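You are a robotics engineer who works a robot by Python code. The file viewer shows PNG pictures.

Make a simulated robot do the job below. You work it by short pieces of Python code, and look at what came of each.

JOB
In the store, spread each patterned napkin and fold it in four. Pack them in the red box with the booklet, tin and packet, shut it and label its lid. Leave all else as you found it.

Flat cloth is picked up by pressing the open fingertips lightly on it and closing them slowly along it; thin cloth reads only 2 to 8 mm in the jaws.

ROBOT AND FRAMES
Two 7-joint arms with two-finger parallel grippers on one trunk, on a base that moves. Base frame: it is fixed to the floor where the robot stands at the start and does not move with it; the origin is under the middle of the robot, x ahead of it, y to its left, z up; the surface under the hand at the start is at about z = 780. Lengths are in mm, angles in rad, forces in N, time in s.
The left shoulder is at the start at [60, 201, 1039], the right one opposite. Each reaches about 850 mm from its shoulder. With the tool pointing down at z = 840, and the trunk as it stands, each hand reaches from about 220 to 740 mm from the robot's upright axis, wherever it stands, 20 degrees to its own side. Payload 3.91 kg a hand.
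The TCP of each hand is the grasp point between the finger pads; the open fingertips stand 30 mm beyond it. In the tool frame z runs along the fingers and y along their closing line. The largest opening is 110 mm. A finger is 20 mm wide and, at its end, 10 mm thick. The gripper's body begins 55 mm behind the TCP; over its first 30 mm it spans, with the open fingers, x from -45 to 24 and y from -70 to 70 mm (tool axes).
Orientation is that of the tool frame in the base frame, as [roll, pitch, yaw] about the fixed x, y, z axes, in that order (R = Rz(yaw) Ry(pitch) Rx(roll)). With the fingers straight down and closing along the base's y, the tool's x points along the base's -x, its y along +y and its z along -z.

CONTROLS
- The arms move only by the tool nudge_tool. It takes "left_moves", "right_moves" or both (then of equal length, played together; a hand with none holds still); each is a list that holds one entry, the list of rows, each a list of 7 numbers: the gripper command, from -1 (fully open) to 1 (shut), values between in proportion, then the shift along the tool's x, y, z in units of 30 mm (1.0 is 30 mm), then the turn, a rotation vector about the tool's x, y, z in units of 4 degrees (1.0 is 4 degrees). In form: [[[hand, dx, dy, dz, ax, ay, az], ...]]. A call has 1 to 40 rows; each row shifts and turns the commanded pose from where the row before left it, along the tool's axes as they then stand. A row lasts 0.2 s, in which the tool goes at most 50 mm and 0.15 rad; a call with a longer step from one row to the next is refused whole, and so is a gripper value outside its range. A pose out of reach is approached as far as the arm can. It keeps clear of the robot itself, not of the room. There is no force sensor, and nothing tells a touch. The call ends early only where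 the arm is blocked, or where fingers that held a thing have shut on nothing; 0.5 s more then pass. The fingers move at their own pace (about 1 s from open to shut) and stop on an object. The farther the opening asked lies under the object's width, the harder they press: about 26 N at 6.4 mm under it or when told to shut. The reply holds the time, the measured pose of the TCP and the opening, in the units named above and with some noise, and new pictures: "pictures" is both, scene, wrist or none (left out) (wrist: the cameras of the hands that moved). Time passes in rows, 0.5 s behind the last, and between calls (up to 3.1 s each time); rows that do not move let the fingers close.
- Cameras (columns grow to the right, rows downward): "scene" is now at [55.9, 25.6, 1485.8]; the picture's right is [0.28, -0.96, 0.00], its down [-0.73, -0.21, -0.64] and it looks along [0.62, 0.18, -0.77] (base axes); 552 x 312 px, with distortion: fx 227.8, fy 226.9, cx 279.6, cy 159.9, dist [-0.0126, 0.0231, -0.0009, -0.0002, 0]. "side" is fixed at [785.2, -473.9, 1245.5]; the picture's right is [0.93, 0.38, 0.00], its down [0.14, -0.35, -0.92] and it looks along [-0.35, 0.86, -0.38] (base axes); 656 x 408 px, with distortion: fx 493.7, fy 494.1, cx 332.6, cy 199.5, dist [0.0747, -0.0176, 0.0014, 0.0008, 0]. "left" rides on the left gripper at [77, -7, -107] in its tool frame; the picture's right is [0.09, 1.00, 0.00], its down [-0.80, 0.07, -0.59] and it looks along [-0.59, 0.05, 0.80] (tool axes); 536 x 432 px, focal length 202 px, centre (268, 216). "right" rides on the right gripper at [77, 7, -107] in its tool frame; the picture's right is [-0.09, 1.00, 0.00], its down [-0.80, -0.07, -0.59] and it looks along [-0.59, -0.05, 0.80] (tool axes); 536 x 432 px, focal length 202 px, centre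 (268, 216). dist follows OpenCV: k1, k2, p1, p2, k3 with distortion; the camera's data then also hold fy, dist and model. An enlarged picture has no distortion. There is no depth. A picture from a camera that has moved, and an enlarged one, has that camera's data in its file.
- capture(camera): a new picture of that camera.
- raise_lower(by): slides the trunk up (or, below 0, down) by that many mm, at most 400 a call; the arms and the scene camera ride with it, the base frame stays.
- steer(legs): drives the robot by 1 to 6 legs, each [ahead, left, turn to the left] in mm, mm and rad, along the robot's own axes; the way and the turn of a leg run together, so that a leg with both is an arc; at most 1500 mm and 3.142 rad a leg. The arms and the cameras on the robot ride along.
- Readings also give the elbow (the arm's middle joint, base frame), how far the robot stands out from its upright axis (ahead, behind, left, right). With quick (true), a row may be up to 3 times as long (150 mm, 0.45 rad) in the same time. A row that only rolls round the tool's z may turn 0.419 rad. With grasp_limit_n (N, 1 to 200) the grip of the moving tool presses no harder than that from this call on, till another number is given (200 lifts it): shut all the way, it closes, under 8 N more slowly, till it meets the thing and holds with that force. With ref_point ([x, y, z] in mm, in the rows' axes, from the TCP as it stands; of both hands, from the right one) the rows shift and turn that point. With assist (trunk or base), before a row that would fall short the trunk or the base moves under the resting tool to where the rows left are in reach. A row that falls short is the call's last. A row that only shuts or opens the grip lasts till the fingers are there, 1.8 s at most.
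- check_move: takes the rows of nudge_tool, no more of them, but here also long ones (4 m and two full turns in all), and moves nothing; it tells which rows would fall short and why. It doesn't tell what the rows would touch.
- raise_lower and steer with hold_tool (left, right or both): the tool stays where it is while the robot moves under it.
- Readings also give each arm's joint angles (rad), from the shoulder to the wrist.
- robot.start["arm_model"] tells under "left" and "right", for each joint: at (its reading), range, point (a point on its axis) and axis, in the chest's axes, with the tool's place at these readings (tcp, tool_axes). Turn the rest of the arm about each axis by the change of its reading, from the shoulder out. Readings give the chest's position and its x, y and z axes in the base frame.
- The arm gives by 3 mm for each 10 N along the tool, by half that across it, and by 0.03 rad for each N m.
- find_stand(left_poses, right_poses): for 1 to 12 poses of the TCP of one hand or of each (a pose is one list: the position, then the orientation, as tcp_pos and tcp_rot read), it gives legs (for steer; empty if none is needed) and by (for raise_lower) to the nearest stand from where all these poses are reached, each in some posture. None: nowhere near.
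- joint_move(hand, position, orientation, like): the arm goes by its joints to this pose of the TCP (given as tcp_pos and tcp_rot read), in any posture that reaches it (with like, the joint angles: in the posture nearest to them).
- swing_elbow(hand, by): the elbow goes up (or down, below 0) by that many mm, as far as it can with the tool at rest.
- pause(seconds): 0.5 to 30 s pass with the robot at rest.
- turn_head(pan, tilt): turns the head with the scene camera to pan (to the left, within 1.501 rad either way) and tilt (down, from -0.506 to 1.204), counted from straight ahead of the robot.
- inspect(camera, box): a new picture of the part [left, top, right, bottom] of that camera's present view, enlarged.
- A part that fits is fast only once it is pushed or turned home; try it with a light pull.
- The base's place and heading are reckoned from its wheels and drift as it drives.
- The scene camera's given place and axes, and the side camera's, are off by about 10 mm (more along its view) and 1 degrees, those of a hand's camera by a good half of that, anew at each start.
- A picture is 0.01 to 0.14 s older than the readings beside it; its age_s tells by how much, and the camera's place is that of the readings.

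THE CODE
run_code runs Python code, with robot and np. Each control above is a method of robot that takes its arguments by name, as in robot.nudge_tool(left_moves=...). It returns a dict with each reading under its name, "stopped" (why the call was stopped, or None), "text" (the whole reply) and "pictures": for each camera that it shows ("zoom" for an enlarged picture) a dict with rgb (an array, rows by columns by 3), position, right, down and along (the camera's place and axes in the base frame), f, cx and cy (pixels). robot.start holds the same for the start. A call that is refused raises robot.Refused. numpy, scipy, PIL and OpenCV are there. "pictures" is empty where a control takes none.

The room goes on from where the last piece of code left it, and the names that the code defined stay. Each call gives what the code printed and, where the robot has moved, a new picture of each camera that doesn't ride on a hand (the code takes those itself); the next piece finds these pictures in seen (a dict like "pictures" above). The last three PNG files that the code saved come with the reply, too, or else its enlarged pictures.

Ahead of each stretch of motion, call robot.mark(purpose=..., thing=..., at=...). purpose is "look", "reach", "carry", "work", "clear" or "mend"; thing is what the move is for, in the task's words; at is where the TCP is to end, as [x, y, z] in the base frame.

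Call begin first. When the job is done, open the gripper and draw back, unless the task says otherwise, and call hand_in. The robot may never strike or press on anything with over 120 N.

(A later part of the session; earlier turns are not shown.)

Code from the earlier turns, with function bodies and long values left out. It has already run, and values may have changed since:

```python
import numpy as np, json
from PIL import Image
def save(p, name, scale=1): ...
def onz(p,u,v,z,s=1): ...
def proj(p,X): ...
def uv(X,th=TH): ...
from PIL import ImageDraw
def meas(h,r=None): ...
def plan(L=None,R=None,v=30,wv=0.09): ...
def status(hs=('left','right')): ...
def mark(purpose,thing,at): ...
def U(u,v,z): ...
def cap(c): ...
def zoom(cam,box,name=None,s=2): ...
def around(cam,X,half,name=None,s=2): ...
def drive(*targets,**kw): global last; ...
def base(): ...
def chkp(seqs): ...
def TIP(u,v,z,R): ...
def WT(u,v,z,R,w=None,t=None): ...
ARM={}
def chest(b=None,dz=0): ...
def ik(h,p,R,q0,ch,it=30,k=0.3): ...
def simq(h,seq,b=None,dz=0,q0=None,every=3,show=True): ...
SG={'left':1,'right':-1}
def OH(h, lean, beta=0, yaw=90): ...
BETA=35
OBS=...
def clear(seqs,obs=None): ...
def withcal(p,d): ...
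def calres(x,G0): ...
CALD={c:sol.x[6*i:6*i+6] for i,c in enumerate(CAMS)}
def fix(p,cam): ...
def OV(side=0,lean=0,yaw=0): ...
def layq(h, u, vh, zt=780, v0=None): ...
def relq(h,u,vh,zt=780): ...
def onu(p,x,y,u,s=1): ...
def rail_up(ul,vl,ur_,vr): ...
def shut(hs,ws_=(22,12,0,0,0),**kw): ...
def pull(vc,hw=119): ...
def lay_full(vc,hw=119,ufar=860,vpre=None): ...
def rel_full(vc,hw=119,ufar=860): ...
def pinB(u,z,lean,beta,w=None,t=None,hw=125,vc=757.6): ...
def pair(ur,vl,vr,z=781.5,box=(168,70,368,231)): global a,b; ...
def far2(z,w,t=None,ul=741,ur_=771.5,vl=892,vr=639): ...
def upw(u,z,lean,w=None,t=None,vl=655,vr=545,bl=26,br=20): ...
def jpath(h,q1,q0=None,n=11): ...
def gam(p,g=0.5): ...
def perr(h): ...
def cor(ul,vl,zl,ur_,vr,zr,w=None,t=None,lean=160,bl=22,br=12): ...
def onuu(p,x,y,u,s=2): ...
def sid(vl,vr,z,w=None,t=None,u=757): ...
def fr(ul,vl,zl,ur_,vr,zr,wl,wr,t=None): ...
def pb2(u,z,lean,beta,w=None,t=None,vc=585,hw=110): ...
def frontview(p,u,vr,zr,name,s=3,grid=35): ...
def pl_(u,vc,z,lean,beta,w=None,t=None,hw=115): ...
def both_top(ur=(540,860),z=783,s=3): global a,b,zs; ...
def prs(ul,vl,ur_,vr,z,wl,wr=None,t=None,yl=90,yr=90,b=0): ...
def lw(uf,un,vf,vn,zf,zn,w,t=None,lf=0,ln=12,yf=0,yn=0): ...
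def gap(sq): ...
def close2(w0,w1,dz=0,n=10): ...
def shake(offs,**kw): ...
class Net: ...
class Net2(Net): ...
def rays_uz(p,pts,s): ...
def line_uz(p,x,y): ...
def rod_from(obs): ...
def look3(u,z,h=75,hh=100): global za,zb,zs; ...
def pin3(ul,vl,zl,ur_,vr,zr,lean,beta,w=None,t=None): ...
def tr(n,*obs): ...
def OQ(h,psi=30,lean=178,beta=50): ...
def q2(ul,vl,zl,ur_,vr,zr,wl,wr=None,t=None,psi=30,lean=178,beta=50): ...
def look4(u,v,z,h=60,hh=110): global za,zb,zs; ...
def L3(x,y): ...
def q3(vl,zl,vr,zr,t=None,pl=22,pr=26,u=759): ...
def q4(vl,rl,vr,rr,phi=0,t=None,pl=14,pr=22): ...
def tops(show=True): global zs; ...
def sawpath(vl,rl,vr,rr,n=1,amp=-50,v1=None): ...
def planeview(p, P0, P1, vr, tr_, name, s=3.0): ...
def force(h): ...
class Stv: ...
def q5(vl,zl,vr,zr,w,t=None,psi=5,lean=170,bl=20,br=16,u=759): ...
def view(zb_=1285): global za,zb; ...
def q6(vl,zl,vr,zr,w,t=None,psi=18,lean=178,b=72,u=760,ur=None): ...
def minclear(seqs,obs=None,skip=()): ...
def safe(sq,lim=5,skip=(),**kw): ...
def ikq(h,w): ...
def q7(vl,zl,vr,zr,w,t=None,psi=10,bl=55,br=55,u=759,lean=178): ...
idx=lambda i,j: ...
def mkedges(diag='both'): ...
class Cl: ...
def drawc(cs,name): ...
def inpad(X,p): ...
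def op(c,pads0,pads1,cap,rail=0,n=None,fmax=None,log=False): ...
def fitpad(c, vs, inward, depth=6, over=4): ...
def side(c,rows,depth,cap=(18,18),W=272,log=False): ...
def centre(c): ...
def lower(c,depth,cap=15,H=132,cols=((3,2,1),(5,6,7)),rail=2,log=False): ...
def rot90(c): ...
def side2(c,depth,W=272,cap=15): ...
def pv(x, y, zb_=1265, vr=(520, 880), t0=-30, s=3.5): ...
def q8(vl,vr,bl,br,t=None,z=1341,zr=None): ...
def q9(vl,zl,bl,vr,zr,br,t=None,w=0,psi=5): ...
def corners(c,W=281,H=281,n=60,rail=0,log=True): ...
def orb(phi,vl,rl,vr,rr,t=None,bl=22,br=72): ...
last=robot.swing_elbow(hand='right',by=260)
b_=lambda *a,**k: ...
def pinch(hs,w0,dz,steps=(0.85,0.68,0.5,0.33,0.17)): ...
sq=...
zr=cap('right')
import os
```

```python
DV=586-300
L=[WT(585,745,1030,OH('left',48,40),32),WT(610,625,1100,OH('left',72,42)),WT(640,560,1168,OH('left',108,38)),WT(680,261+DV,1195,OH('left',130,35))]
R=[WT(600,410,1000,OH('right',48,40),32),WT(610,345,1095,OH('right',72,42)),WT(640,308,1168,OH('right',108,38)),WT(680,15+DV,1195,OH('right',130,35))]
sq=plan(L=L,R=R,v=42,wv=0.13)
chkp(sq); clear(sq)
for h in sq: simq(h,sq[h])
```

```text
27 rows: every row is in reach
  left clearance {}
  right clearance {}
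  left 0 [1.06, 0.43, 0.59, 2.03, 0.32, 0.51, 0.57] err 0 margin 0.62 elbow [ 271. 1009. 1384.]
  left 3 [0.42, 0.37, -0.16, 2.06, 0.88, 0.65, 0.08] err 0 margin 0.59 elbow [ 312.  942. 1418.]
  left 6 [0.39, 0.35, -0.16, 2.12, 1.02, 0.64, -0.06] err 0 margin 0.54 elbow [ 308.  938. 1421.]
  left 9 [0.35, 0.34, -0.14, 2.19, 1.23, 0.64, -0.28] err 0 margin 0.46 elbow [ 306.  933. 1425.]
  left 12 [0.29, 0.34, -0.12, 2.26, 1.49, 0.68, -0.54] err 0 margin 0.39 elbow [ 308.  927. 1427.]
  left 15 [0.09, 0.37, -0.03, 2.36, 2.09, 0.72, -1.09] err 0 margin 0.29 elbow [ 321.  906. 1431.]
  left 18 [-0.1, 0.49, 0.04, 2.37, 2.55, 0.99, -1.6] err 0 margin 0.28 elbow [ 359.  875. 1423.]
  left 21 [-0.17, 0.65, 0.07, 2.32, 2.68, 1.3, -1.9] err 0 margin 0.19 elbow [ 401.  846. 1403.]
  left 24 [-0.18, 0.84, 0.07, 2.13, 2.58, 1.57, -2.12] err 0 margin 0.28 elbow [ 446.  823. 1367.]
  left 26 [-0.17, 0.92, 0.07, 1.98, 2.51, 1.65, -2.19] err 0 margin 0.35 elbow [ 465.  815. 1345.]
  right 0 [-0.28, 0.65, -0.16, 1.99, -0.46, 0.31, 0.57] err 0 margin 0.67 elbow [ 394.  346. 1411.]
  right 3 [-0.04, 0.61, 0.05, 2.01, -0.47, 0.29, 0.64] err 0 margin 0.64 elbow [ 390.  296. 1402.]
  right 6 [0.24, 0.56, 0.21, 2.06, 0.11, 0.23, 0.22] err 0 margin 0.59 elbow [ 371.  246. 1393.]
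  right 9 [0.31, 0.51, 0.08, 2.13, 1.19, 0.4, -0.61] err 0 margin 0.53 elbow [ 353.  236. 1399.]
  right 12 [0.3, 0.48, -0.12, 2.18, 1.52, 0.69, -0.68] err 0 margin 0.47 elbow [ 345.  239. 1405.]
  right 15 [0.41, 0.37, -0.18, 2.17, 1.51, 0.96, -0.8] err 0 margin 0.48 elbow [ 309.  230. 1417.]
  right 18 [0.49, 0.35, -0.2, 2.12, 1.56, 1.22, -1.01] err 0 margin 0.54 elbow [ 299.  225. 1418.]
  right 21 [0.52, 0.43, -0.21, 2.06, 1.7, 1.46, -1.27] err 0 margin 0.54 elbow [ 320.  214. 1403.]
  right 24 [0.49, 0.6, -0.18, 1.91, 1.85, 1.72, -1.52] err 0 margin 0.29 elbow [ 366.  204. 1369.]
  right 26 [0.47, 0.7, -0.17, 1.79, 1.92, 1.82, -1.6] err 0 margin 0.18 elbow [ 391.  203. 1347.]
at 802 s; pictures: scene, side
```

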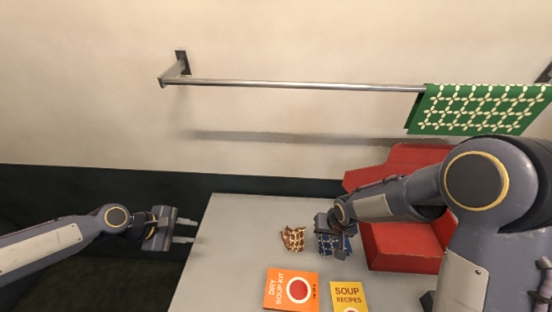

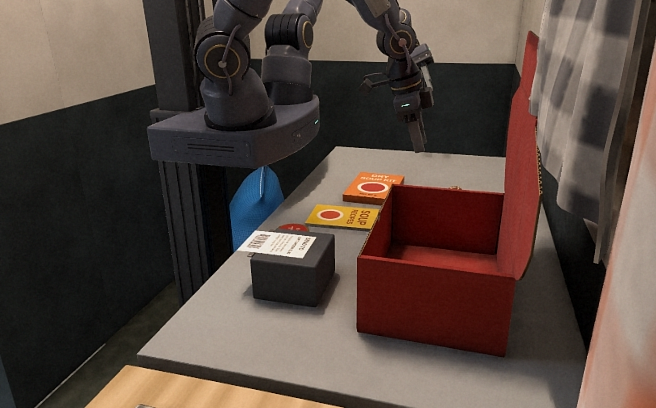

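```python
BV=280; DV=585.8-BV
L=[WT(590,755,1030,OH('left',48,42),32),WT(615,640,1100,OH('left',72,44)),WT(648,578,1168,OH('left',108,40)),WT(690,261+DV,1195,OH('left',130,35))]
R=[WT(600,420,1000,OH('right',48,40),32),WT(615,362,1095,OH('right',72,42)),WT(648,328,1168,OH('right',108,38)),WT(690,15+DV,1195,OH('right',130,35))]
sq=plan(L=L,R=R,v=42,wv=0.13)
chkp(sq); clear(sq); print(gap(sq))
for h,v in (('left',261),('right',15)):
    q=simq(h,sq[h],every=5)
    seq=[(TIP(u,v,z,OH(h,l,b)),OH(h,l,b),0) for u,z,l,b in ((746,1210,135,35),(746,1263,135,35),(700,1262,133,35),(610,1272,116,35),(535,1265,97,35),(525,1215,82,35),(590,1135,72,34))]
    simq(h,seq,b=(136.3,BV,0),q0=q,every=1)
    clear({h:seq})
```

```text
27 rows: every row is in reach
  left clearance {}
  right clearance {}
[325. 327. 330. 333. 336. 339. 344. 344. 342. 341. 341. 342. 342. 340.
 328. 312. 299. 290. 279. 270. 262. 254. 248. 240. 230. 223. 220.]
  left 0 [1.06, 0.44, 0.59, 2.03, 0.32, 0.51, 0.57] err 0 margin 0.62 elbow [ 271. 1009. 1384.]
  left 5 [0.41, 0.37, -0.17, 2.08, 0.96, 0.66, -0.01] err 0 margin 0.57 elbow [ 311.  941. 1419.]
  left 10 [0.35, 0.35, -0.14, 2.18, 1.26, 0.7, -0.33] err 0 margin 0.48 elbow [ 311.  934. 1422.]
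  left 15 [0.14, 0.37, -0.05, 2.32, 1.94, 0.76, -0.99] err 0 margin 0.33 elbow [ 323.  911. 1428.]
  left 20 [-0.09, 0.57, 0.04, 2.32, 2.52, 1.17, -1.74] err 0 margin 0.34 elbow [ 382.  869. 1411.]
  left 25 [-0.12, 0.88, 0.05, 2.01, 2.48, 1.62, -2.13] err 0 margin 0.38 elbow [ 458.  831. 1352.]
  left 26 [-0.12, 0.91, 0.05, 1.97, 2.47, 1.64, -2.15] err 0 margin 0.36 elbow [ 464.  828. 1346.]
  left 0 [-0.11, 0.98, 0.04, 1.7, 2.41, 1.56, -2.06] err 0 margin 0.44 elbow [ 473.  516. 1327.]
  left 1 [-0.14, 0.85, 0.05, 1.72, 2.45, 1.47, -2.01] err 0 margin 0.42 elbow [ 446.  523. 1360.]
  left 2 [-0.16, 0.77, 0.06, 1.92, 2.49, 1.52, -2.08] err 0 margin 0.38 elbow [ 427.  529. 1380.]
  left 3 [-0.26, 0.44, 0.13, 2.32, 2.78, 1.33, -2.04] err 0 margin 0.09 elbow [ 334.  549. 1439.]
  left 4 [-0.44, 0.09, 0.22, 2.52, 3.2, 0.94, -1.98] err 0 margin -0.34 elbow [ 223.  583. 1460.]
  left 5 [-0.47, 0.07, 0.23, 2.54, 3.35, 0.74, -1.91] err 0 margin -0.49 elbow [ 216.  585. 1459.]
  left 6 [-0.33, 0.38, 0.14, 2.41, 3.11, 0.76, -1.75] err 0 margin -0.25 elbow [ 312.  550. 1448.]
  left clearance {'lid': (27, 1), 'wingL': (19, 0)}
  right 0 [-0.29, 0.65, -0.16, 1.99, -0.46, 0.31, 0.57] err 0 margin 0.67 elbow [ 394.  346. 1411.]
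  right 5 [0.13, 0.57, 0.15, 2.04, -0.14, 0.24, 0.42] err 0 margin 0.61 elbow [ 379.  265. 1397.]
  right 10 [0.25, 0.5, -0.04, 2.16, 1.4, 0.51, -0.71] err 0 margin 0.50 elbow [ 353.  245. 1404.]
  right 15 [0.38, 0.37, -0.16, 2.19, 1.56, 0.93, -0.83] err 0 margin 0.46 elbow [ 311.  234. 1418.]
  right 20 [0.47, 0.4, -0.19, 2.1, 1.71, 1.35, -1.22] err 0 margin 0.55 elbow [ 315.  222. 1410.]
  right 25 [0.43, 0.69, -0.16, 1.84, 1.93, 1.76, -1.61] err 0 margin 0.24 elbow [ 391.  210. 1353.]
  right 26 [0.43, 0.72, -0.15, 1.8, 1.95, 1.79, -1.63] err 0 margin 0.21 elbow [ 398.  211. 1347.]
  right 0 [0.38, 0.82, -0.12, 1.55, 2.03, 1.75, -1.57] err 0 margin 0.26 elbow [ 424.  -88. 1323.]
  right 1 [0.35, 0.71, -0.12, 1.57, 2.04, 1.68, -1.49] err 0 margin 0.33 elbow [ 400.  -81. 1355.]
  right 2 [0.37, 0.6, -0.14, 1.76, 2.0, 1.72, -1.53] err 0 margin 0.29 elbow [ 371.  -83. 1377.]
  right 3 [0.43, 0.22, -0.2, 2.13, 1.85, 1.54, -1.33] err 0 margin 0.46 elbow [ 260.  -64. 1438.]
  right 4 [0.48, -0.15, -0.27, 2.29, 1.56, 1.32, -0.92] err 0 margin 0.36 elbow [ 148.  -14. 1460.]
  right 5 [0.5, -0.18, -0.28, 2.31, 1.38, 1.18, -0.72] err 0 margin 0.34 elbow [ 141.   -9. 1461.]
  right 6 [0.46, 0.12, -0.21, 2.21, 1.5, 1.01, -0.78] err 0 margin 0.44 elbow [ 231.  -55. 1447.]
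  right clearance {'lid': (37, 0)}
at 802 s; pictures: scene, side
```

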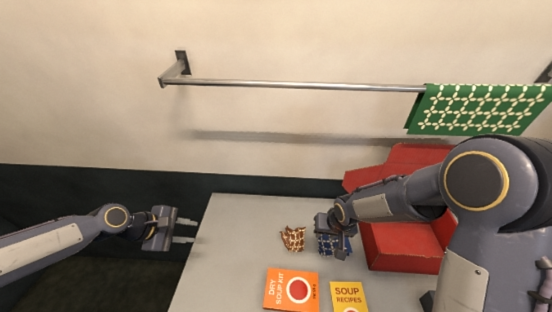

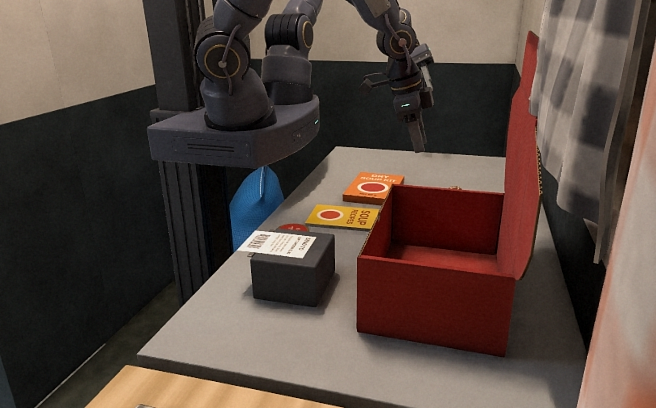

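```python
def margins(h,seq,b,q0):
    q=np.array(q0,float); ch=chest(b,0); worst=(9,None,None); 
    for i,s_ in enumerate(seq):
        q,e,pts=ik(h,s_[0],s_[1],q,ch,it=30 if i else 80)
        lim=np.minimum(q-ARM[h]['rng'][:,0],ARM[h]['rng'][:,1]-q)
        if lim.min()<worst[0]: worst=(round(float(lim.min()),2),int(lim.argmin())+1,i)
        if e>3: worst=(-9,'reach',i)
    return worst
q0={h:simq(h,sq[h],show=False) for h in sq}
path=((690,1195,130,35),(746,1210,135,35),(746,1263,135,35),(700,1262,133,35),(610,1272,116,35),(535,1268,100,35),(505,1235,88,35),(520,1205,76,34))
for b in ((136,280,0),(100,280,0),(60,280,0),(20,280,0),(60,240,0),(20,220,0),(10,140,0),(0,180,0),(60,280,8),(60,280,-8)):
    print(b,[margins(h,[(TIP(u,v,z,OH(h,l,be)),OH(h,l,be),0) for u,z,l,be in path],b,q0[h]) for h,v in (('left',261),('right',15))])
```

```text
(136, 280, 0) [(-0.63, 5, 7), (0.22, 6, 0)]
(100, 280, 0) [(-0.47, 5, 7), (0.28, 6, 0)]
(60, 280, 0) [(-0.32, 5, 7), (0.34, 6, 0)]
(20, 280, 0) [(-0.2, 5, 7), (0.41, 6, 0)]
(60, 240, 0) [(-0.04, 5, 7), (0.37, 4, 6)]
(20, 220, 0) [(0.2, 5, 6), (0.44, 4, 6)]
(10, 140, 0) [(0.37, 4, 6), (0.37, 4, 6)]
(0, 180, 0) [(0.38, 4, 6), (0.44, 4, 6)]
(60, 280, 8) [(-0.27, 5, 7), (0.26, 6, 0)]
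(60, 280, -8) [(-0.37, 5, 7), (0.42, 6, 0)]
at 802 s; pictures: none, as the robot has not moved
```

```python
p0=fix(robot.start['pictures']['scene'],'scene')
for px in ((612,585),(630,590),(622,520),(648,522),(672,525)):
    print(px,uv(onz(p0,px[0]/2,px[1]/2,0)).round(),uv(onz(p0,px[0]/2,px[1]/2,745)).round())
path=((690,138,1195,130,35),(746,138,1210,135,35),(746,138,1263,135,35),(700,140,1262,133,35),(615,165,1272,118,35),(548,235,1268,102,35),(535,320,1238,88,35),(570,390,1205,76,35))
for b in ((136,280,0),(110,280,0),(110,260,0),(90,270,0),(70,260,0)):
    print(b,[margins(h,[(TIP(u,v+SG[h]*120,z,OH(h,l,be)),OH(h,l,be),0) for u,v,z,l,be in path],b,q0[h]) for h in ('left','right')])
```

```text
(612, 585) [344. -85.   0.] [207. -29. 745.]
(630, 590) [ 340. -136.    0.] [205. -54. 745.]
(622, 520) [525. -98.   0.] [296. -36. 745.]
(648, 522) [ 533. -177.    0.] [300. -75. 745.]
(672, 525) [ 537. -250.    0.] [ 302. -111.  745.]
(136, 280, 0) [(0.09, 4, 5), (-0.16, 5, 7)]
(110, 280, 0) [(0.17, 4, 5), (-0.07, 5, 7)]
(110, 260, 0) [(0.18, 4, 5), (-0.22, 5, 7)]
(90, 270, 0) [(0.23, 4, 5), (-0.09, 5, 7)]
(70, 260, 0) [(0.3, 4, 5), (-0.1, 5, 7)]
at 802 s; pictures: none, as the robot has not moved
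```

```python
path=((690,138,1195,130,35),(746,138,1210,135,35),(746,138,1263,135,35),(700,140,1262,133,35),(615,160,1272,118,35),(545,215,1268,102,35),(530,262,1240,90,35),(565,280,1210,80,35))
for b in ((136,280,0),(110,280,0),(100,270,0),(70,260,0)):
    print(b,[margins(h,[(TIP(u,v+SG[h]*120,z,OH(h,l,be)),OH(h,l,be),0) for u,v,z,l,be in path],b,q0[h]) for h in ('left','right')])
path2=((600,596,1210,80,35),(680,700,1130,72,33),(750,765,1085,70,31),(825,778,1068,70,30),(856,778,1042,68,30),(826,778,1020,63,30),(708,778,890,42,32),(624,778,822,22,33),(598,778,794,16,33))
for b in ((136,586,0),(110,586,0)):
    print(b,[margins(h,[(TIP(u,v+SG[h]*120,z,OH(h,l,be)),OH(h,l,be),0) for u,v,z,l,be in path2],b,q0[h]) for h in ('left','right')])
```

```text
(136, 280, 0) [(0.06, 4, 6), (0.1, 4, 6)]
(110, 280, 0) [(0.13, 4, 6), (0.16, 4, 6)]
(100, 270, 0) [(0.17, 4, 6), (0.18, 4, 6)]
(70, 260, 0) [(0.26, 4, 6), (0.26, 4, 6)]
(136, 586, 0) [(0.29, 4, 0), (-0.19, 5, 2)]
(110, 586, 0) [(0.37, 4, 0), (-0.14, 5, 2)]
at 802 s; pictures: none, as the robot has not moved
```

```python
BU,BV=100,275; b=base(); DU=b[0]-BU; DV=b[1]-BV
L=[WT(595,758,1030,OH('left',48,42),32),WT(625,645,1100,OH('left',72,44)),WT(662,585,1165,OH('left',106,40)),WT(665+DU,261+DV,1192,OH('left',128,35))]
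R=[WT(605,425,1000,OH('right',48,40),32),WT(625,368,1095,OH('right',72,42)),WT(662,334,1165,OH('right',106,38)),WT(665+DU,15+DV,1192,OH('right',128,35))]
sq=plan(L=L,R=R,v=42,wv=0.13)
mark('reach','green napkin',TIP(665+DU,261+DV,1192,OH('left',128,35)))
safe(sq)
```

```text
27 rows: every row is in reach
min clearance 72 ('right', 'lid', 26)
rows 27 t 808.4
left uvz [ 683.8  588.7 1177.5] err [ 1.9 -0.4  0.6] rot err 0.5 w 32.8 elbow [ 471.  970. 1226.] q [0.483, 1.126, 0.81, 1.955, -0.949, -1.152, 0.627]
right uvz [ 681.1  308.3 1177.8] err [-0.9 -0.3  0.9] rot err 0.4 w 31.9 elbow [269. 105. 962.] q [1.347, 1.777, 1.785, 1.799, -0.044, 0.417, -0.688]
at 808 s; pictures: scene, side
```

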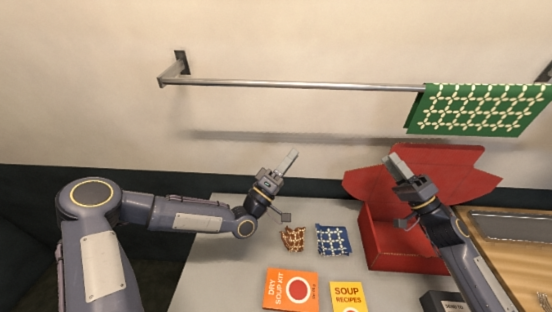

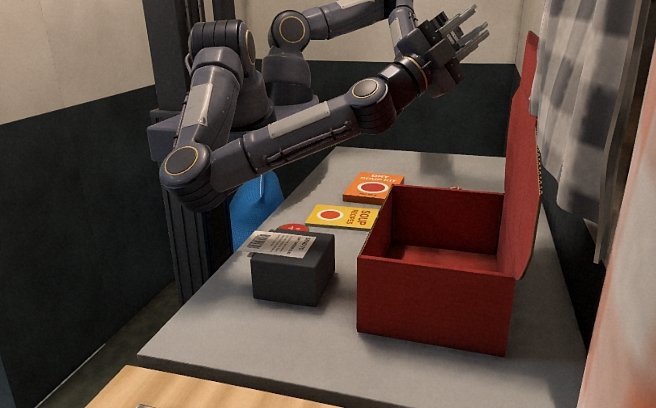

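```python
mark('reach','green napkin',TIP(665,261,1192,OH('left',128,35)))
drive((BU,BV,0))
status()
ps=cap('scene'); save(ps,'a.png',2)
pl=cap('left'); save(pl,'b.png',2)
pr=cap('right'); save(pr,'c.png',2)
```

```text
stopped None base [104.1 277.4  -0.2] t 810.9 [580.0, 290.0, 460.0, 560.0]
left uvz [ 648.3  277.4 1177.4] err [0. 0. 0.] rot err 0.0 w 32.8 elbow [ 433.  658. 1226.] q [0.482, 1.127, 0.81, 1.955, -0.949, -1.154, 0.625]
right uvz [ 646.9   -2.6 1177.3] err [0. 0. 0.] rot err 0.0 w 31.9 elbow [ 236. -206.  961.] q [1.346, 1.782, 1.785, 1.798, -0.045, 0.419, -0.691]
at 811 s; pictures: scene, side, a.png, b.png, c.png
```

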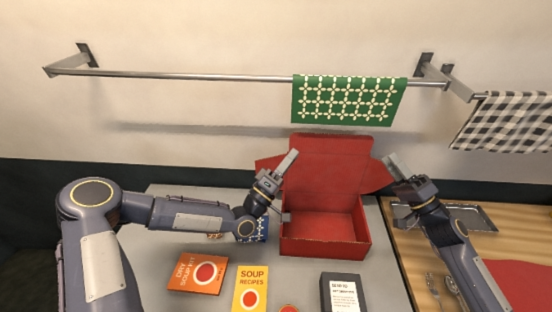

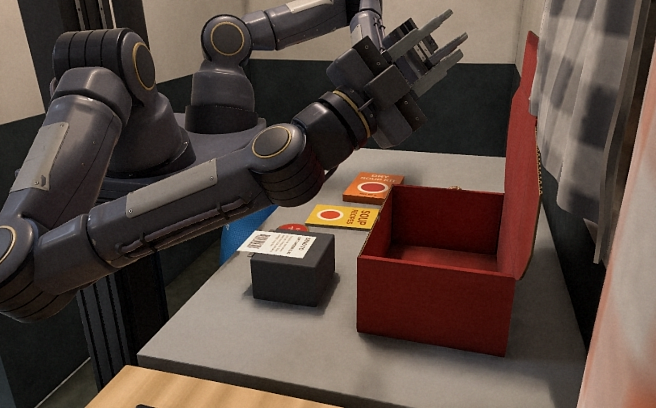

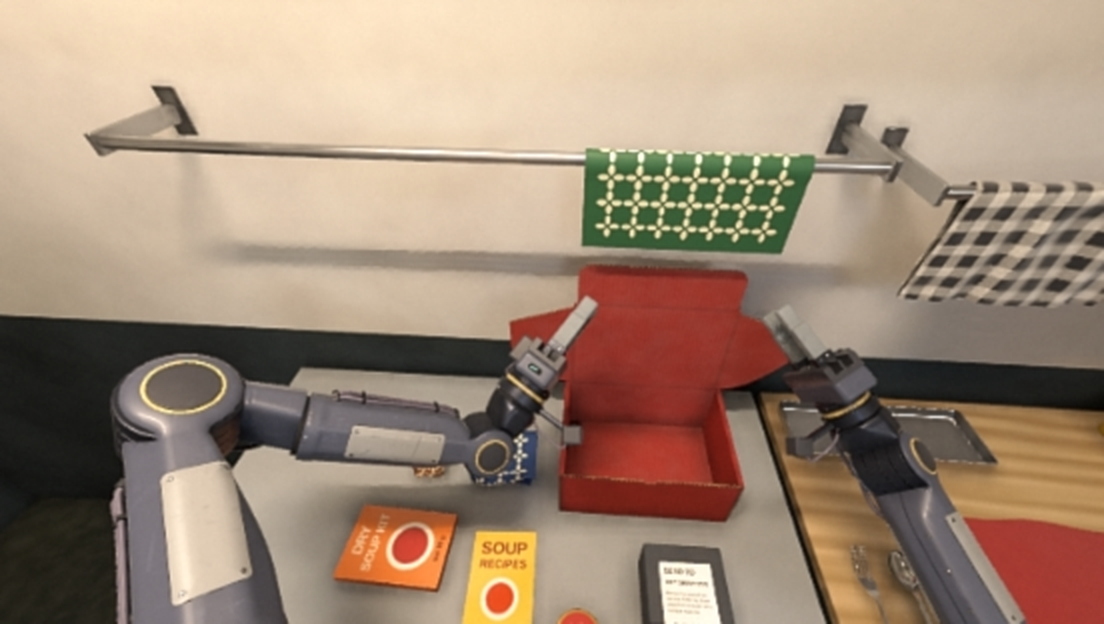

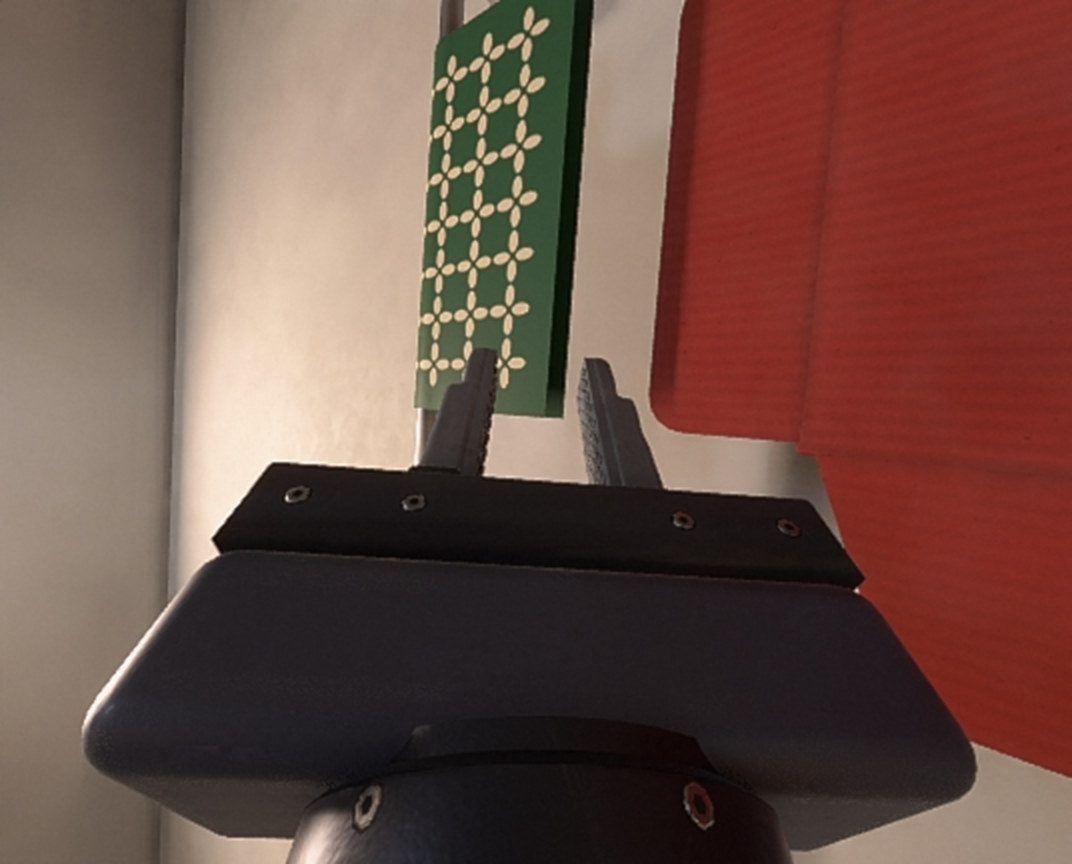

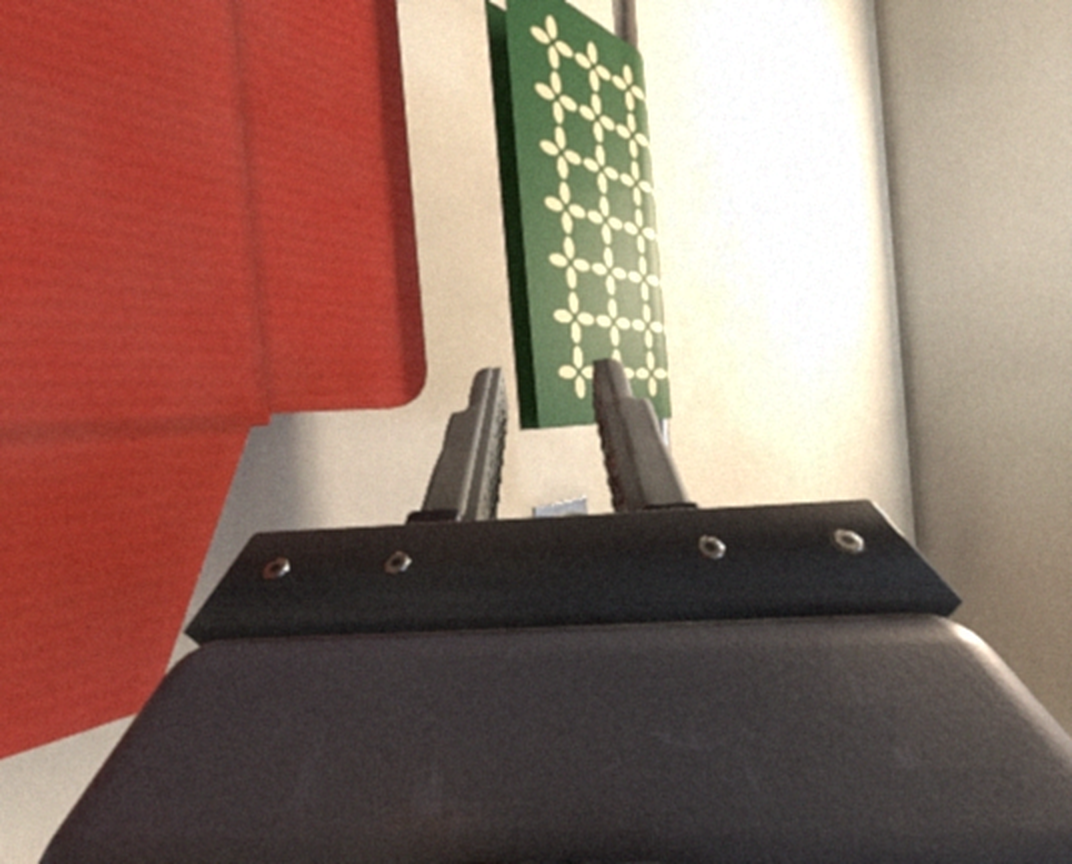

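```python
FL=[(507,362),(513,310),(517,255),(521,200),(524,143),(527,85),(530,27)]
FR=[(549,35),(554,93),(559,150),(564,206),(568,261),(573,317),(578,373)]
FS=[(606,229),(632,231),(657,232),(683,233),(709,234),(735,236),(761,237)]
for i in range(7):
    tr('fl%d'%i,(pl,*FL[i]),(pr,*FR[i])); tr('   +scene',(pl,*FL[i]),(pr,*FR[i]),(ps,*FS[i]))
tr('left corner',(pl,545,417),(ps,582,244)); tr('right corner',(pr,538,427),(ps,782,253))
for U0 in (744,747,750):
    print(U0,'L',uv(onuu(pl,545/2,417/2,U0)),'R',uv(onuu(pr,538/2,427/2,U0)), 'Lback',uv(onuu(pl,564/2,418/2,U0+26)),'Rback',uv(onuu(pr,520/2,429/2,U0+26)))
tr('lid crease L',(pl,798,452),(ps,573,309)); tr('lid crease R',(pr,269,424),(ps,744,316))
for U0 in (765,772,780):
    print(U0,'lid top',uv(onuu(pl,653/2,380/2,U0)),uv(onuu(pr,426/2,360/2,U0)),uv(onuu(ps,600/2,265/2,U0)),uv(onuu(ps,730/2,270/2,U0)))
```

```text
fl0 [ 738.1  242.4 1266.3] [1.0, 1.0]
   +scene [ 739.7  243.9 1267.7] [2.0, 1.1, 1.5]
fl1 [ 739.7  208.3 1267.1] [0.0, 0.0]
   +scene [ 739.5  208.8 1266.8] [0.5, 0.6, 1.0]
fl2 [ 739.4  172.9 1267.3] [0.3, 0.3]
   +scene [ 739.1  174.  1266.8] [0.9, 1.3, 1.9]
fl3 [ 739.   137.8 1267.4] [0.5, 0.5]
   +scene [ 738.6  138.9 1266.7] [0.6, 1.6, 1.8]
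fl4 [ 737.6  102.8 1266.7] [0.2, 0.2]
   +scene [ 737.5  104.  1266.4] [0.8, 1.2, 1.8]
fl5 [ 736.3   67.5 1266.6] [0.1, 0.1]
   +scene [ 735.8   69.  1265.7] [0.5, 1.7, 2.1]
fl6 [ 735.5   32.4 1266.9] [0.0, 0.0]
   +scene [ 734.7   34.2 1265.7] [0.6, 2.0, 2.4]
left corner [ 745.7  276.7 1239.7] [0.5, 0.5]
right corner [ 740.1   -0.6 1237.4] [1.3, 1.3]
744 L [ 745.1  -32.8 1649.7] R [ 750.4   14.  1110. ] Lback [ 768.6  -56.4 1689.4] Rback [ 777.5   22.2 1107.7]
747 L [ 747.7  -36.4 1657.6] R [ 753.6   15.2 1110.2] Lback [ 771.2  -59.9 1696.9] Rback [ 780.7   23.3 1107.8]
750 L [ 750.3  -39.9 1665.5] R [ 756.7   16.2 1110.3] Lback [ 773.8  -63.3 1704.4] Rback [ 783.8   24.3 1107.9]
lid crease L [ 761.1  285.9 1105.3] [1.7, 1.7]
lid crease R [ 758.5   10.7 1104.1] [0.4, 0.4]
765 lid top [ 764.7  -46.3 1568.1] [ 773.5   31.5 1091.4] [ 832.7  550.8 1381.3] [ 823.2  467.7 1380.1]
772 lid top [ 770.8  -54.2 1582.3] [ 780.9   34.4 1091.1] [ 840.1  554.3 1378.8] [ 830.6  470.3 1377.6]
780 lid top [ 777.8  -63.3 1598.6] [ 789.3   37.7 1090.8] [ 848.7  558.3 1376. ] [ 839.   473.2 1374.7]
at 811 s; pictures: none, as the robot has not moved
```

```python
def tipdots(h,w=None):
    p,R=meas(h); w=last[h+'_grip_width'] if w is None else w
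    return np.array([p+R.apply([x,s*w/2,30]) for s in (-1,1) for x in (-10,10)])
def overlay(z,pts,name,s=2,col=(0,255,0)):
    I=Image.fromarray(np.array(z['rgb']).astype(np.uint8)); I=I.resize((I.width*s,I.height*s),Image.LANCZOS); d=ImageDraw.Draw(I)
    for q in proj(z,np.array(pts)):
        x,y=(q[0]+.5)*s,(q[1]+.5)*s; d.ellipse([x-3,y-3,x+3,y+3],outline=col)
    I.save(name)
zs=zoom('side',[400,0,600,124])
overlay(zs,list(tipdots('right'))+list(tipdots('left'))+[U(u,10,1190) for u in (750,760,770,780)]+[U(u,10,1104) for u in (750,760,770,780)],'a.png')
for U0 in (736,740,744):
    print(U0,'L',uv(onuu(pl,545,417,U0)),'R',uv(onuu(pr,538,427,U0)), 'Lback',uv(onuu(pl,564,418,U0+26)),'Rback',uv(onuu(pr,520,429,U0+26)))
for U0 in (755,765,772):
    print(U0,'lid top',uv(onuu(pl,653,380,U0)),uv(onuu(pr,426,360,U0)),uv(onuu(ps,600,265,U0)),uv(onuu(ps,730,270,U0)))
```

```text
736 L [ 762.5  191.2 1233.2] R [ 731.3  -82.7 1233.8] Lback [ 788.3  187.8 1235.6] Rback [ 757.1  -86.3 1237.7]
740 L [ 766.5  190.7 1235.9] R [ 735.3  -83.2 1236.6] Lback [ 792.3  187.2 1238. ] Rback [ 761.1  -86.7 1240.2]
744 L [ 770.5  190.2 1238.6] R [ 739.3  -83.6 1239.4] Lback [ 796.3  186.8 1240.4] Rback [ 765.   -87.3 1242.8]
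755 lid top [ 778.6  164.3 1175.8] [ 754.8  -44.5 1176.9] [ 778.3  162.  1198.2] [ 756.5  -29.5 1196.1]
765 lid top [ 788.4  161.9 1179.3] [ 765.   -43.9 1180.5] [ 788.2  160.3 1191.3] [ 766.   -34.6 1189.2]
772 lid top [ 795.3  160.3 1181.7] [ 772.1  -43.4 1183. ] [ 795.1  159.1 1186.5] [ 772.6  -38.2 1184.4]
at 811 s; pictures: a.png
```

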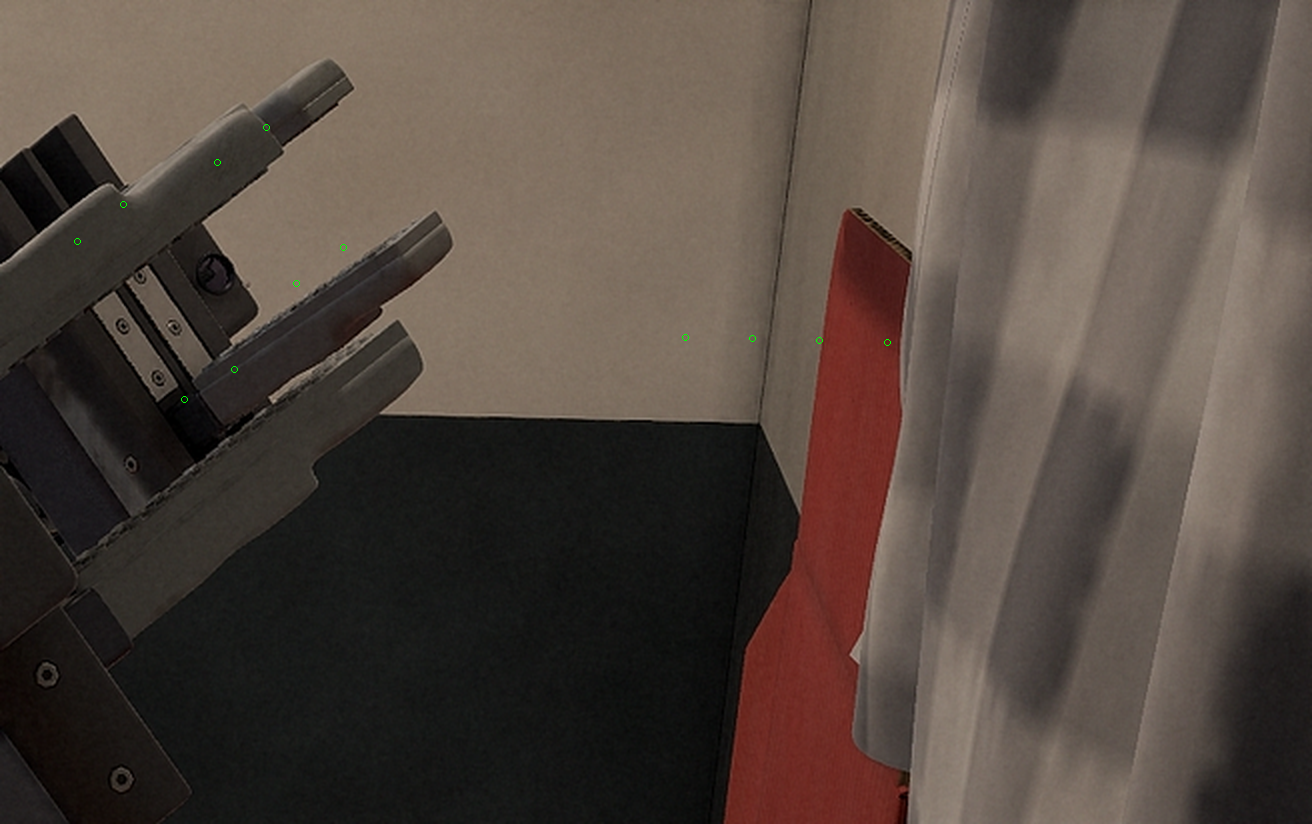

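```python
for U0 in (736,740,744):
    print(U0,'L',onuu(pl,545,417,U0),'R',onuu(pr,538,427,U0), 'Lback',onuu(pl,564,418,U0+26),'Rback',onuu(pr,520,429,U0+26))
for U0 in (755,765,772,780):
    print(U0,'lid top',onuu(pl,653,380,U0),onuu(pr,426,360,U0),onuu(ps,600,265,U0),onuu(ps,730,270,U0))
print(CALD.keys())
for k in CALD: print(k,CALD[k])
print(uv(tipdots('right')[0]),uv(tipdots('right')[1]),uv(tipdots('right')[2]),uv(tipdots('right')[3]))
```

```text
736 L [ 736.   276.3 1233.2] R [ 736.     0.6 1233.8] Lback [ 762.   275.8 1235.6] Rback [ 762.     0.  1237.7]
740 L [ 740.   276.2 1235.9] R [ 740.     0.6 1236.6] Lback [ 766.   275.7 1238. ] Rback [ 766.    -0.  1240.2]
744 L [ 744.   276.2 1238.6] R [ 744.     0.6 1239.4] Lback [ 770.   275.7 1240.4] Rback [ 770.    -0.1 1242.8]
755 lid top [ 755.   251.4 1175.8] [ 755.    41.2 1176.9] [ 755.   249.1 1198.2] [ 755.    56.3 1196.1]
765 lid top [ 765.   250.1 1179.3] [ 765.    43.  1180.5] [ 765.   248.5 1191.3] [ 765.    52.3 1189.2]
772 lid top [ 772.   249.3 1181.7] [ 772.    44.3 1183. ] [ 772.   248.1 1186.5] [ 772.    49.5 1184.4]
780 lid top [ 780.   248.3 1184.5] [ 780.    45.8 1185.9] [ 780.   247.6 1181.1] [ 780.    46.3 1178.9]
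dict_keys(['left', 'right', 'scene'])
left [ 0.   3.5 -6.4 -0.3 -0.3 -0.2]
right [-4.1 -2.6  1.9 -0.2 -0.4 -0.2]
scene [-3.8 -2.7 20.2 -0.1  0.1 -0.1]
[ 680.5    6.6 1183.3] [ 671.3   23.  1176.3] [ 660.9    6.5 1208.5] [ 651.7   22.8 1201.5]
at 811 s; pictures: none, as the robot has not moved
```

```python
OBS['lid']=([760,-2,913],[785,303,1190]); OBS['wingL']=([760,303,935],[785,402,1110]); OBS['wingR']=([760,-105,935],[785,-2,1110])
OBS['green']=([736,-2,1233],[770,279,1385])
OG2=lambda h: OH(h,133,35)
sq=plan(L=[WT(715,258,1202,OH('left',131,35),32),WT(742,256,1212,OG2('left'),32,t=2)],R=[WT(713,18,1202,OH('right',131,35),32),WT(738.5,20.5,1212,OG2('right'),32,t=2)],v=25)
mark('reach','green napkin',TIP(742,256,1260,OG2('left')))
safe(sq)
pl=cap('left'); pr=cap('right')
zl=zoom('left',[190,100,350,230],'a.png',2); zr=zoom('right',[190,100,350,230],'b.png',2)
zs=zoom('side',[440,0,600,160],'c.png',2)
```

```text
4 rows: every row is in reach
min clearance 17 ('left', 'wingL', 3)
rows 4 t 812.1
left uvz [ 723.9  273.6 1195.1] err [-0.1  0.4 -0.1] rot err 0.3 w 32.8 elbow [ 452.  633. 1215.] q [0.398, 1.185, 0.799, 1.627, -1.096, -1.066, 0.813]
right uvz [ 720.7    3.8 1195.7] err [0.1 0.6 0.5] rot err 0.3 w 31.9 elbow [ 313. -178.  967.] q [1.096, 1.796, 1.873, 1.51, -0.056, 0.518, -0.785]
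at 812 s; pictures: scene, side, a.png, b.png, c.png
```

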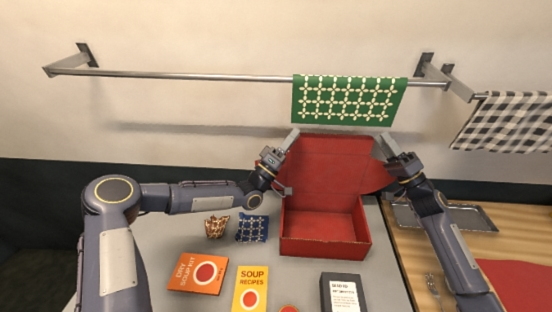

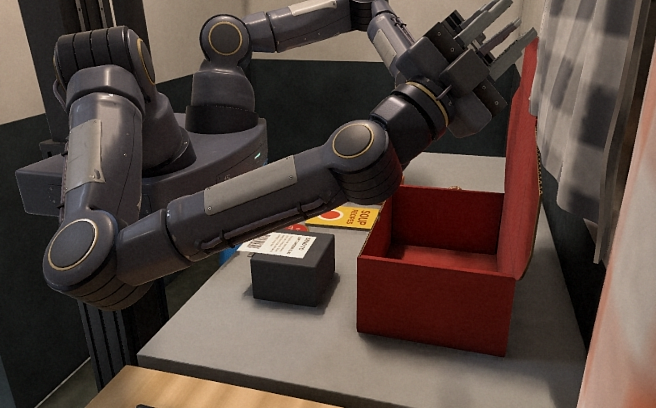

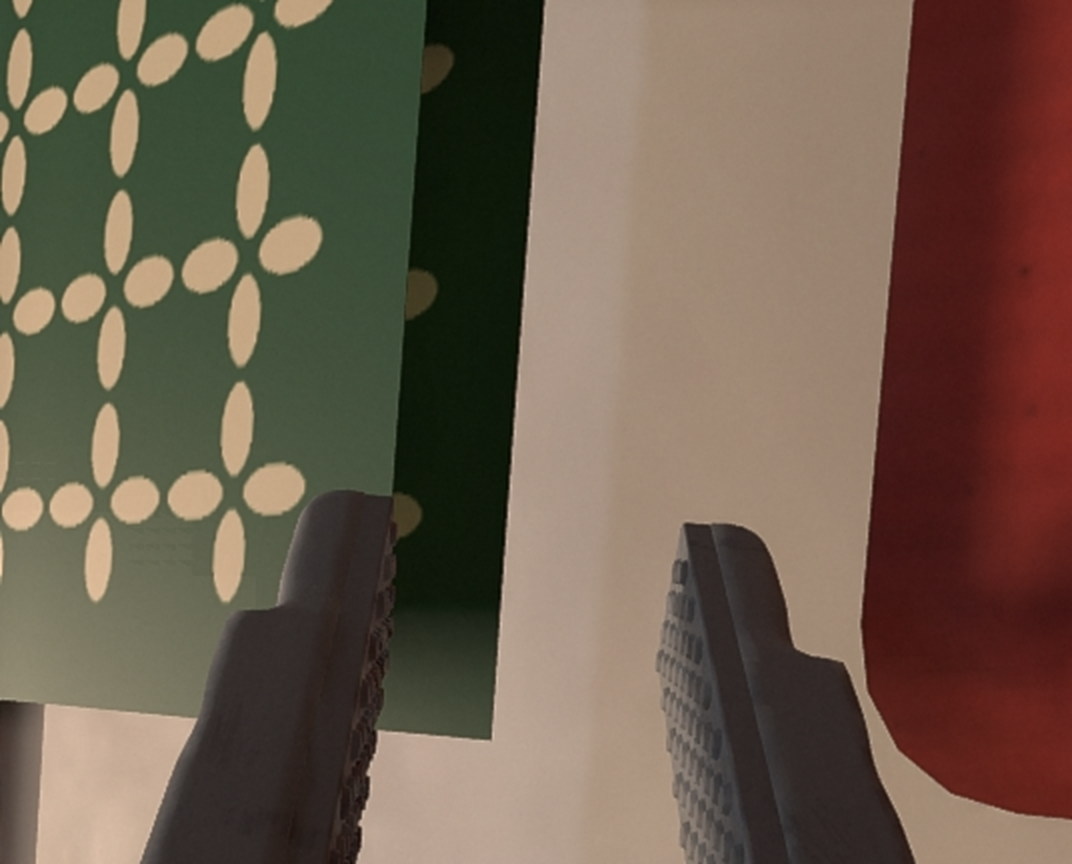

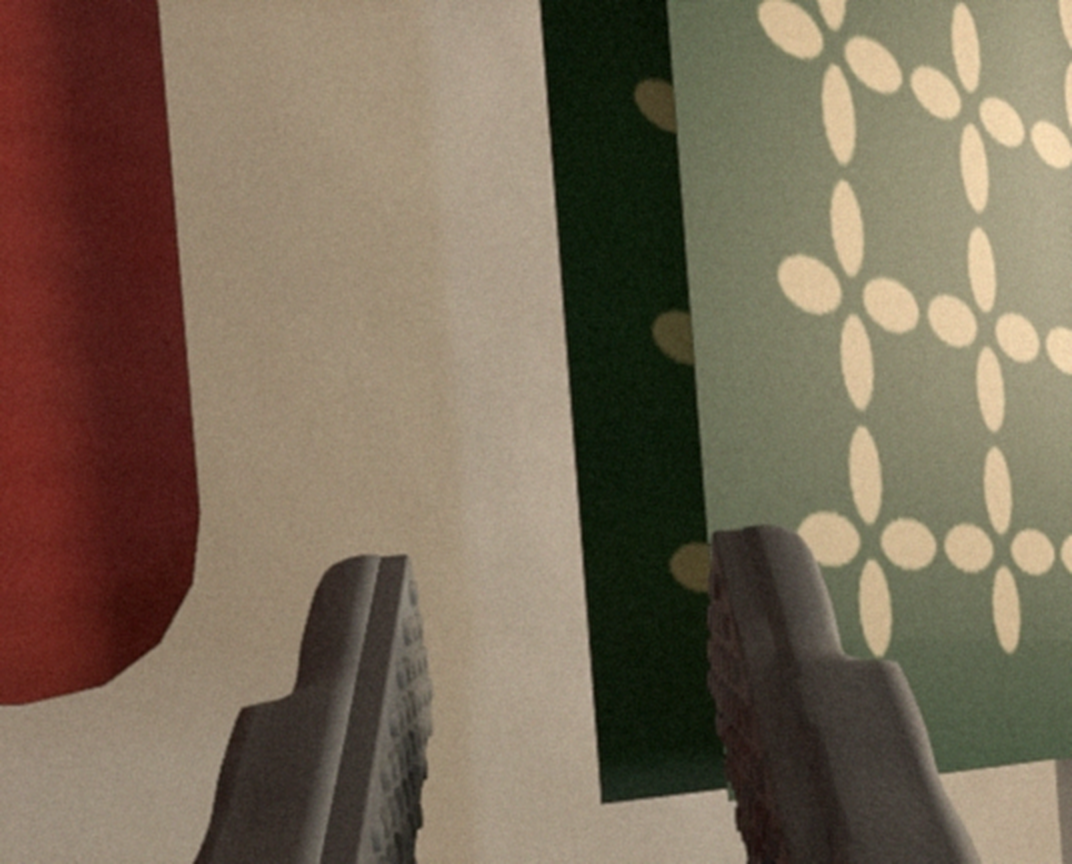

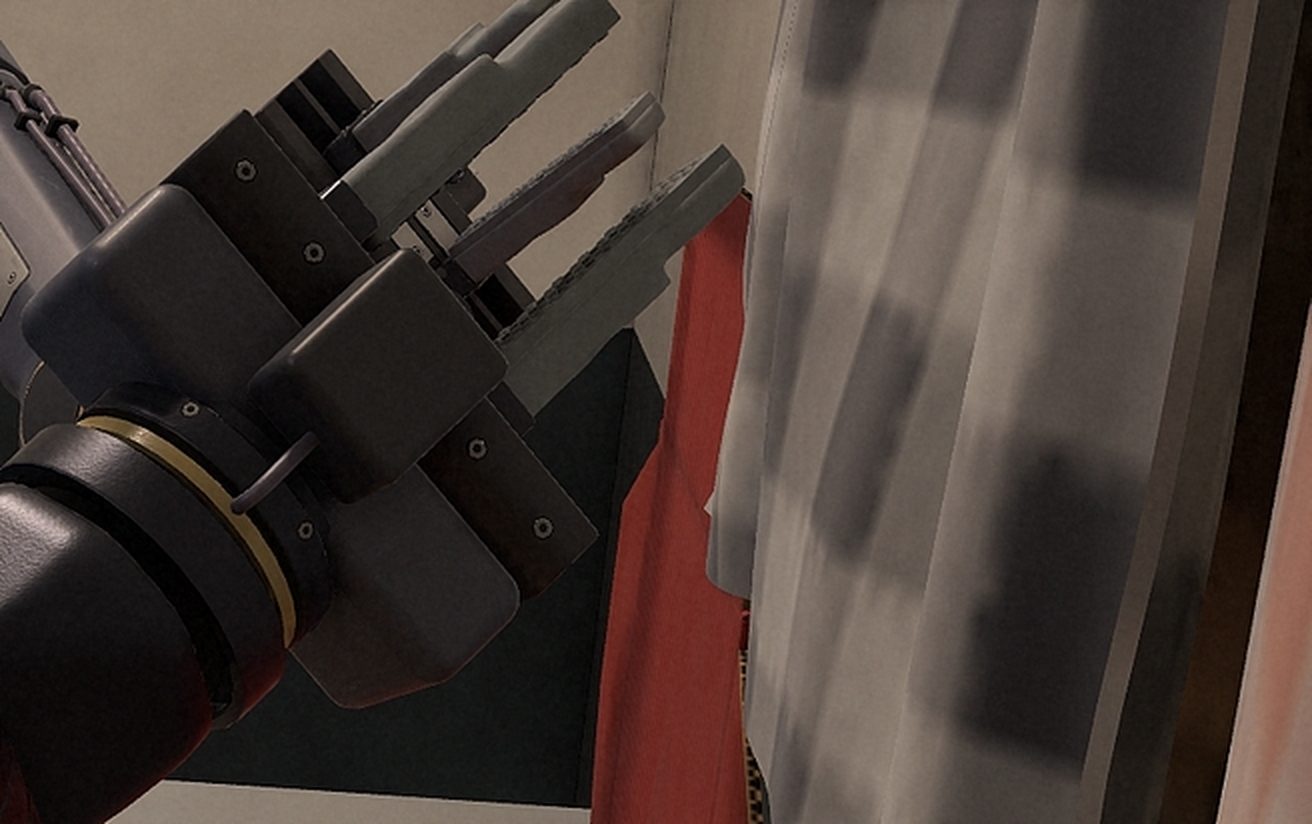

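```python
for U0 in (734,738,742,746):
    a=[onuu(zl,*q,U0) for q in ((233,492),(249,255),(264,22),(102,503),(115,291),(127,79))]
    b=[onuu(zr,*q,U0) for q in ((869,541),(851,294),(835,47),(1003,550),(986,331),(969,109))]
    print(U0,'L f0',a[0],'pitch v %.1f z %.1f'%((a[0][1]-a[2][1])/2,a[3][2]-a[0][2]),'hem',onuu(zl,392,490,U0),'back',onuu(zl,492,740,U0+26))
    print(U0,'R f0',b[0],'pitch v %.1f z %.1f'%((b[2][1]-b[0][1])/2,b[3][2]-b[0][2]),'hem',onuu(zr,730,801,U0),'back',onuu(zr,603,803,U0+26))
```

```text
734 L f0 [ 734.   244.6 1261.6] pitch v 32.8 z 33.0 hem [ 734.   246.1 1229.3] back [ 760.   276.4 1232.4]
734 R f0 [ 734.    32.5 1264.3] pitch v 33.1 z 34.0 hem [ 734.    -0.3 1232.8] back [ 760.    -0.8 1235.8]
738 L f0 [ 738.   243.6 1266.9] pitch v 33.9 z 34.2 hem [ 738.   245.1 1233.6] back [ 764.   276.5 1235.9]
738 R f0 [ 738.    33.3 1270. ] pitch v 34.4 z 35.1 hem [ 738.    -0.7 1237.3] back [ 764.    -1.1 1239.6]
742 L f0 [ 742.   242.5 1272.2] pitch v 35.0 z 35.3 hem [ 742.   244.1 1237.8] back [ 768.   276.5 1239.5]
742 R f0 [ 742.    34.2 1275.6] pitch v 35.5 z 36.4 hem [ 742.    -1.1 1241.8] back [ 768.    -1.5 1243.3]
746 L f0 [ 746.   241.5 1277.6] pitch v 36.2 z 36.4 hem [ 746.   243.1 1242. ] back [ 772.   276.6 1243. ]
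746 R f0 [ 746.    35.  1281.2] pitch v 36.7 z 37.7 hem [ 746.    -1.5 1246.3] back [ 772.    -1.8 1247. ]
at 812 s; pictures: none, as the robot has not moved
```

```python
sq=plan(L=[WT(742.5,256.5,1226,OG2('left'),32),WT(742.5,256.5,1263,OG2('left'),32)],R=[WT(740,19.5,1226,OG2('right'),32),WT(740,19.5,1263,OG2('right'),32)],v=12)
safe(sq,skip=('green',))
zl=zoom('left',[190,120,350,250],'a.png',2); zr=zoom('right',[190,120,350,250],'b.png',2)
za=around('scene',U(742,138,1270),80,'c.png',2)
```

```text
5 rows: every row is in reach
min clearance 20 ('left', 'lid', 1)
rows 5 t 813.5
left uvz [ 724.7  273.9 1246. ] err [ 0.1  0.2 -0.2] rot err 0.2 w 32.8 elbow [ 440.  634. 1248.] q [0.386, 1.084, 0.852, 1.641, -1.016, -0.997, 0.829]
right uvz [ 722.5    2.8 1246.3] err [0.4 0.5 0.1] rot err 0.3 w 31.9 elbow [ 325. -190. 1000.] q [1.065, 1.688, 1.901, 1.517, -0.021, 0.447, -0.721]
at 814 s; pictures: scene, side, a.png, b.png, c.png
```

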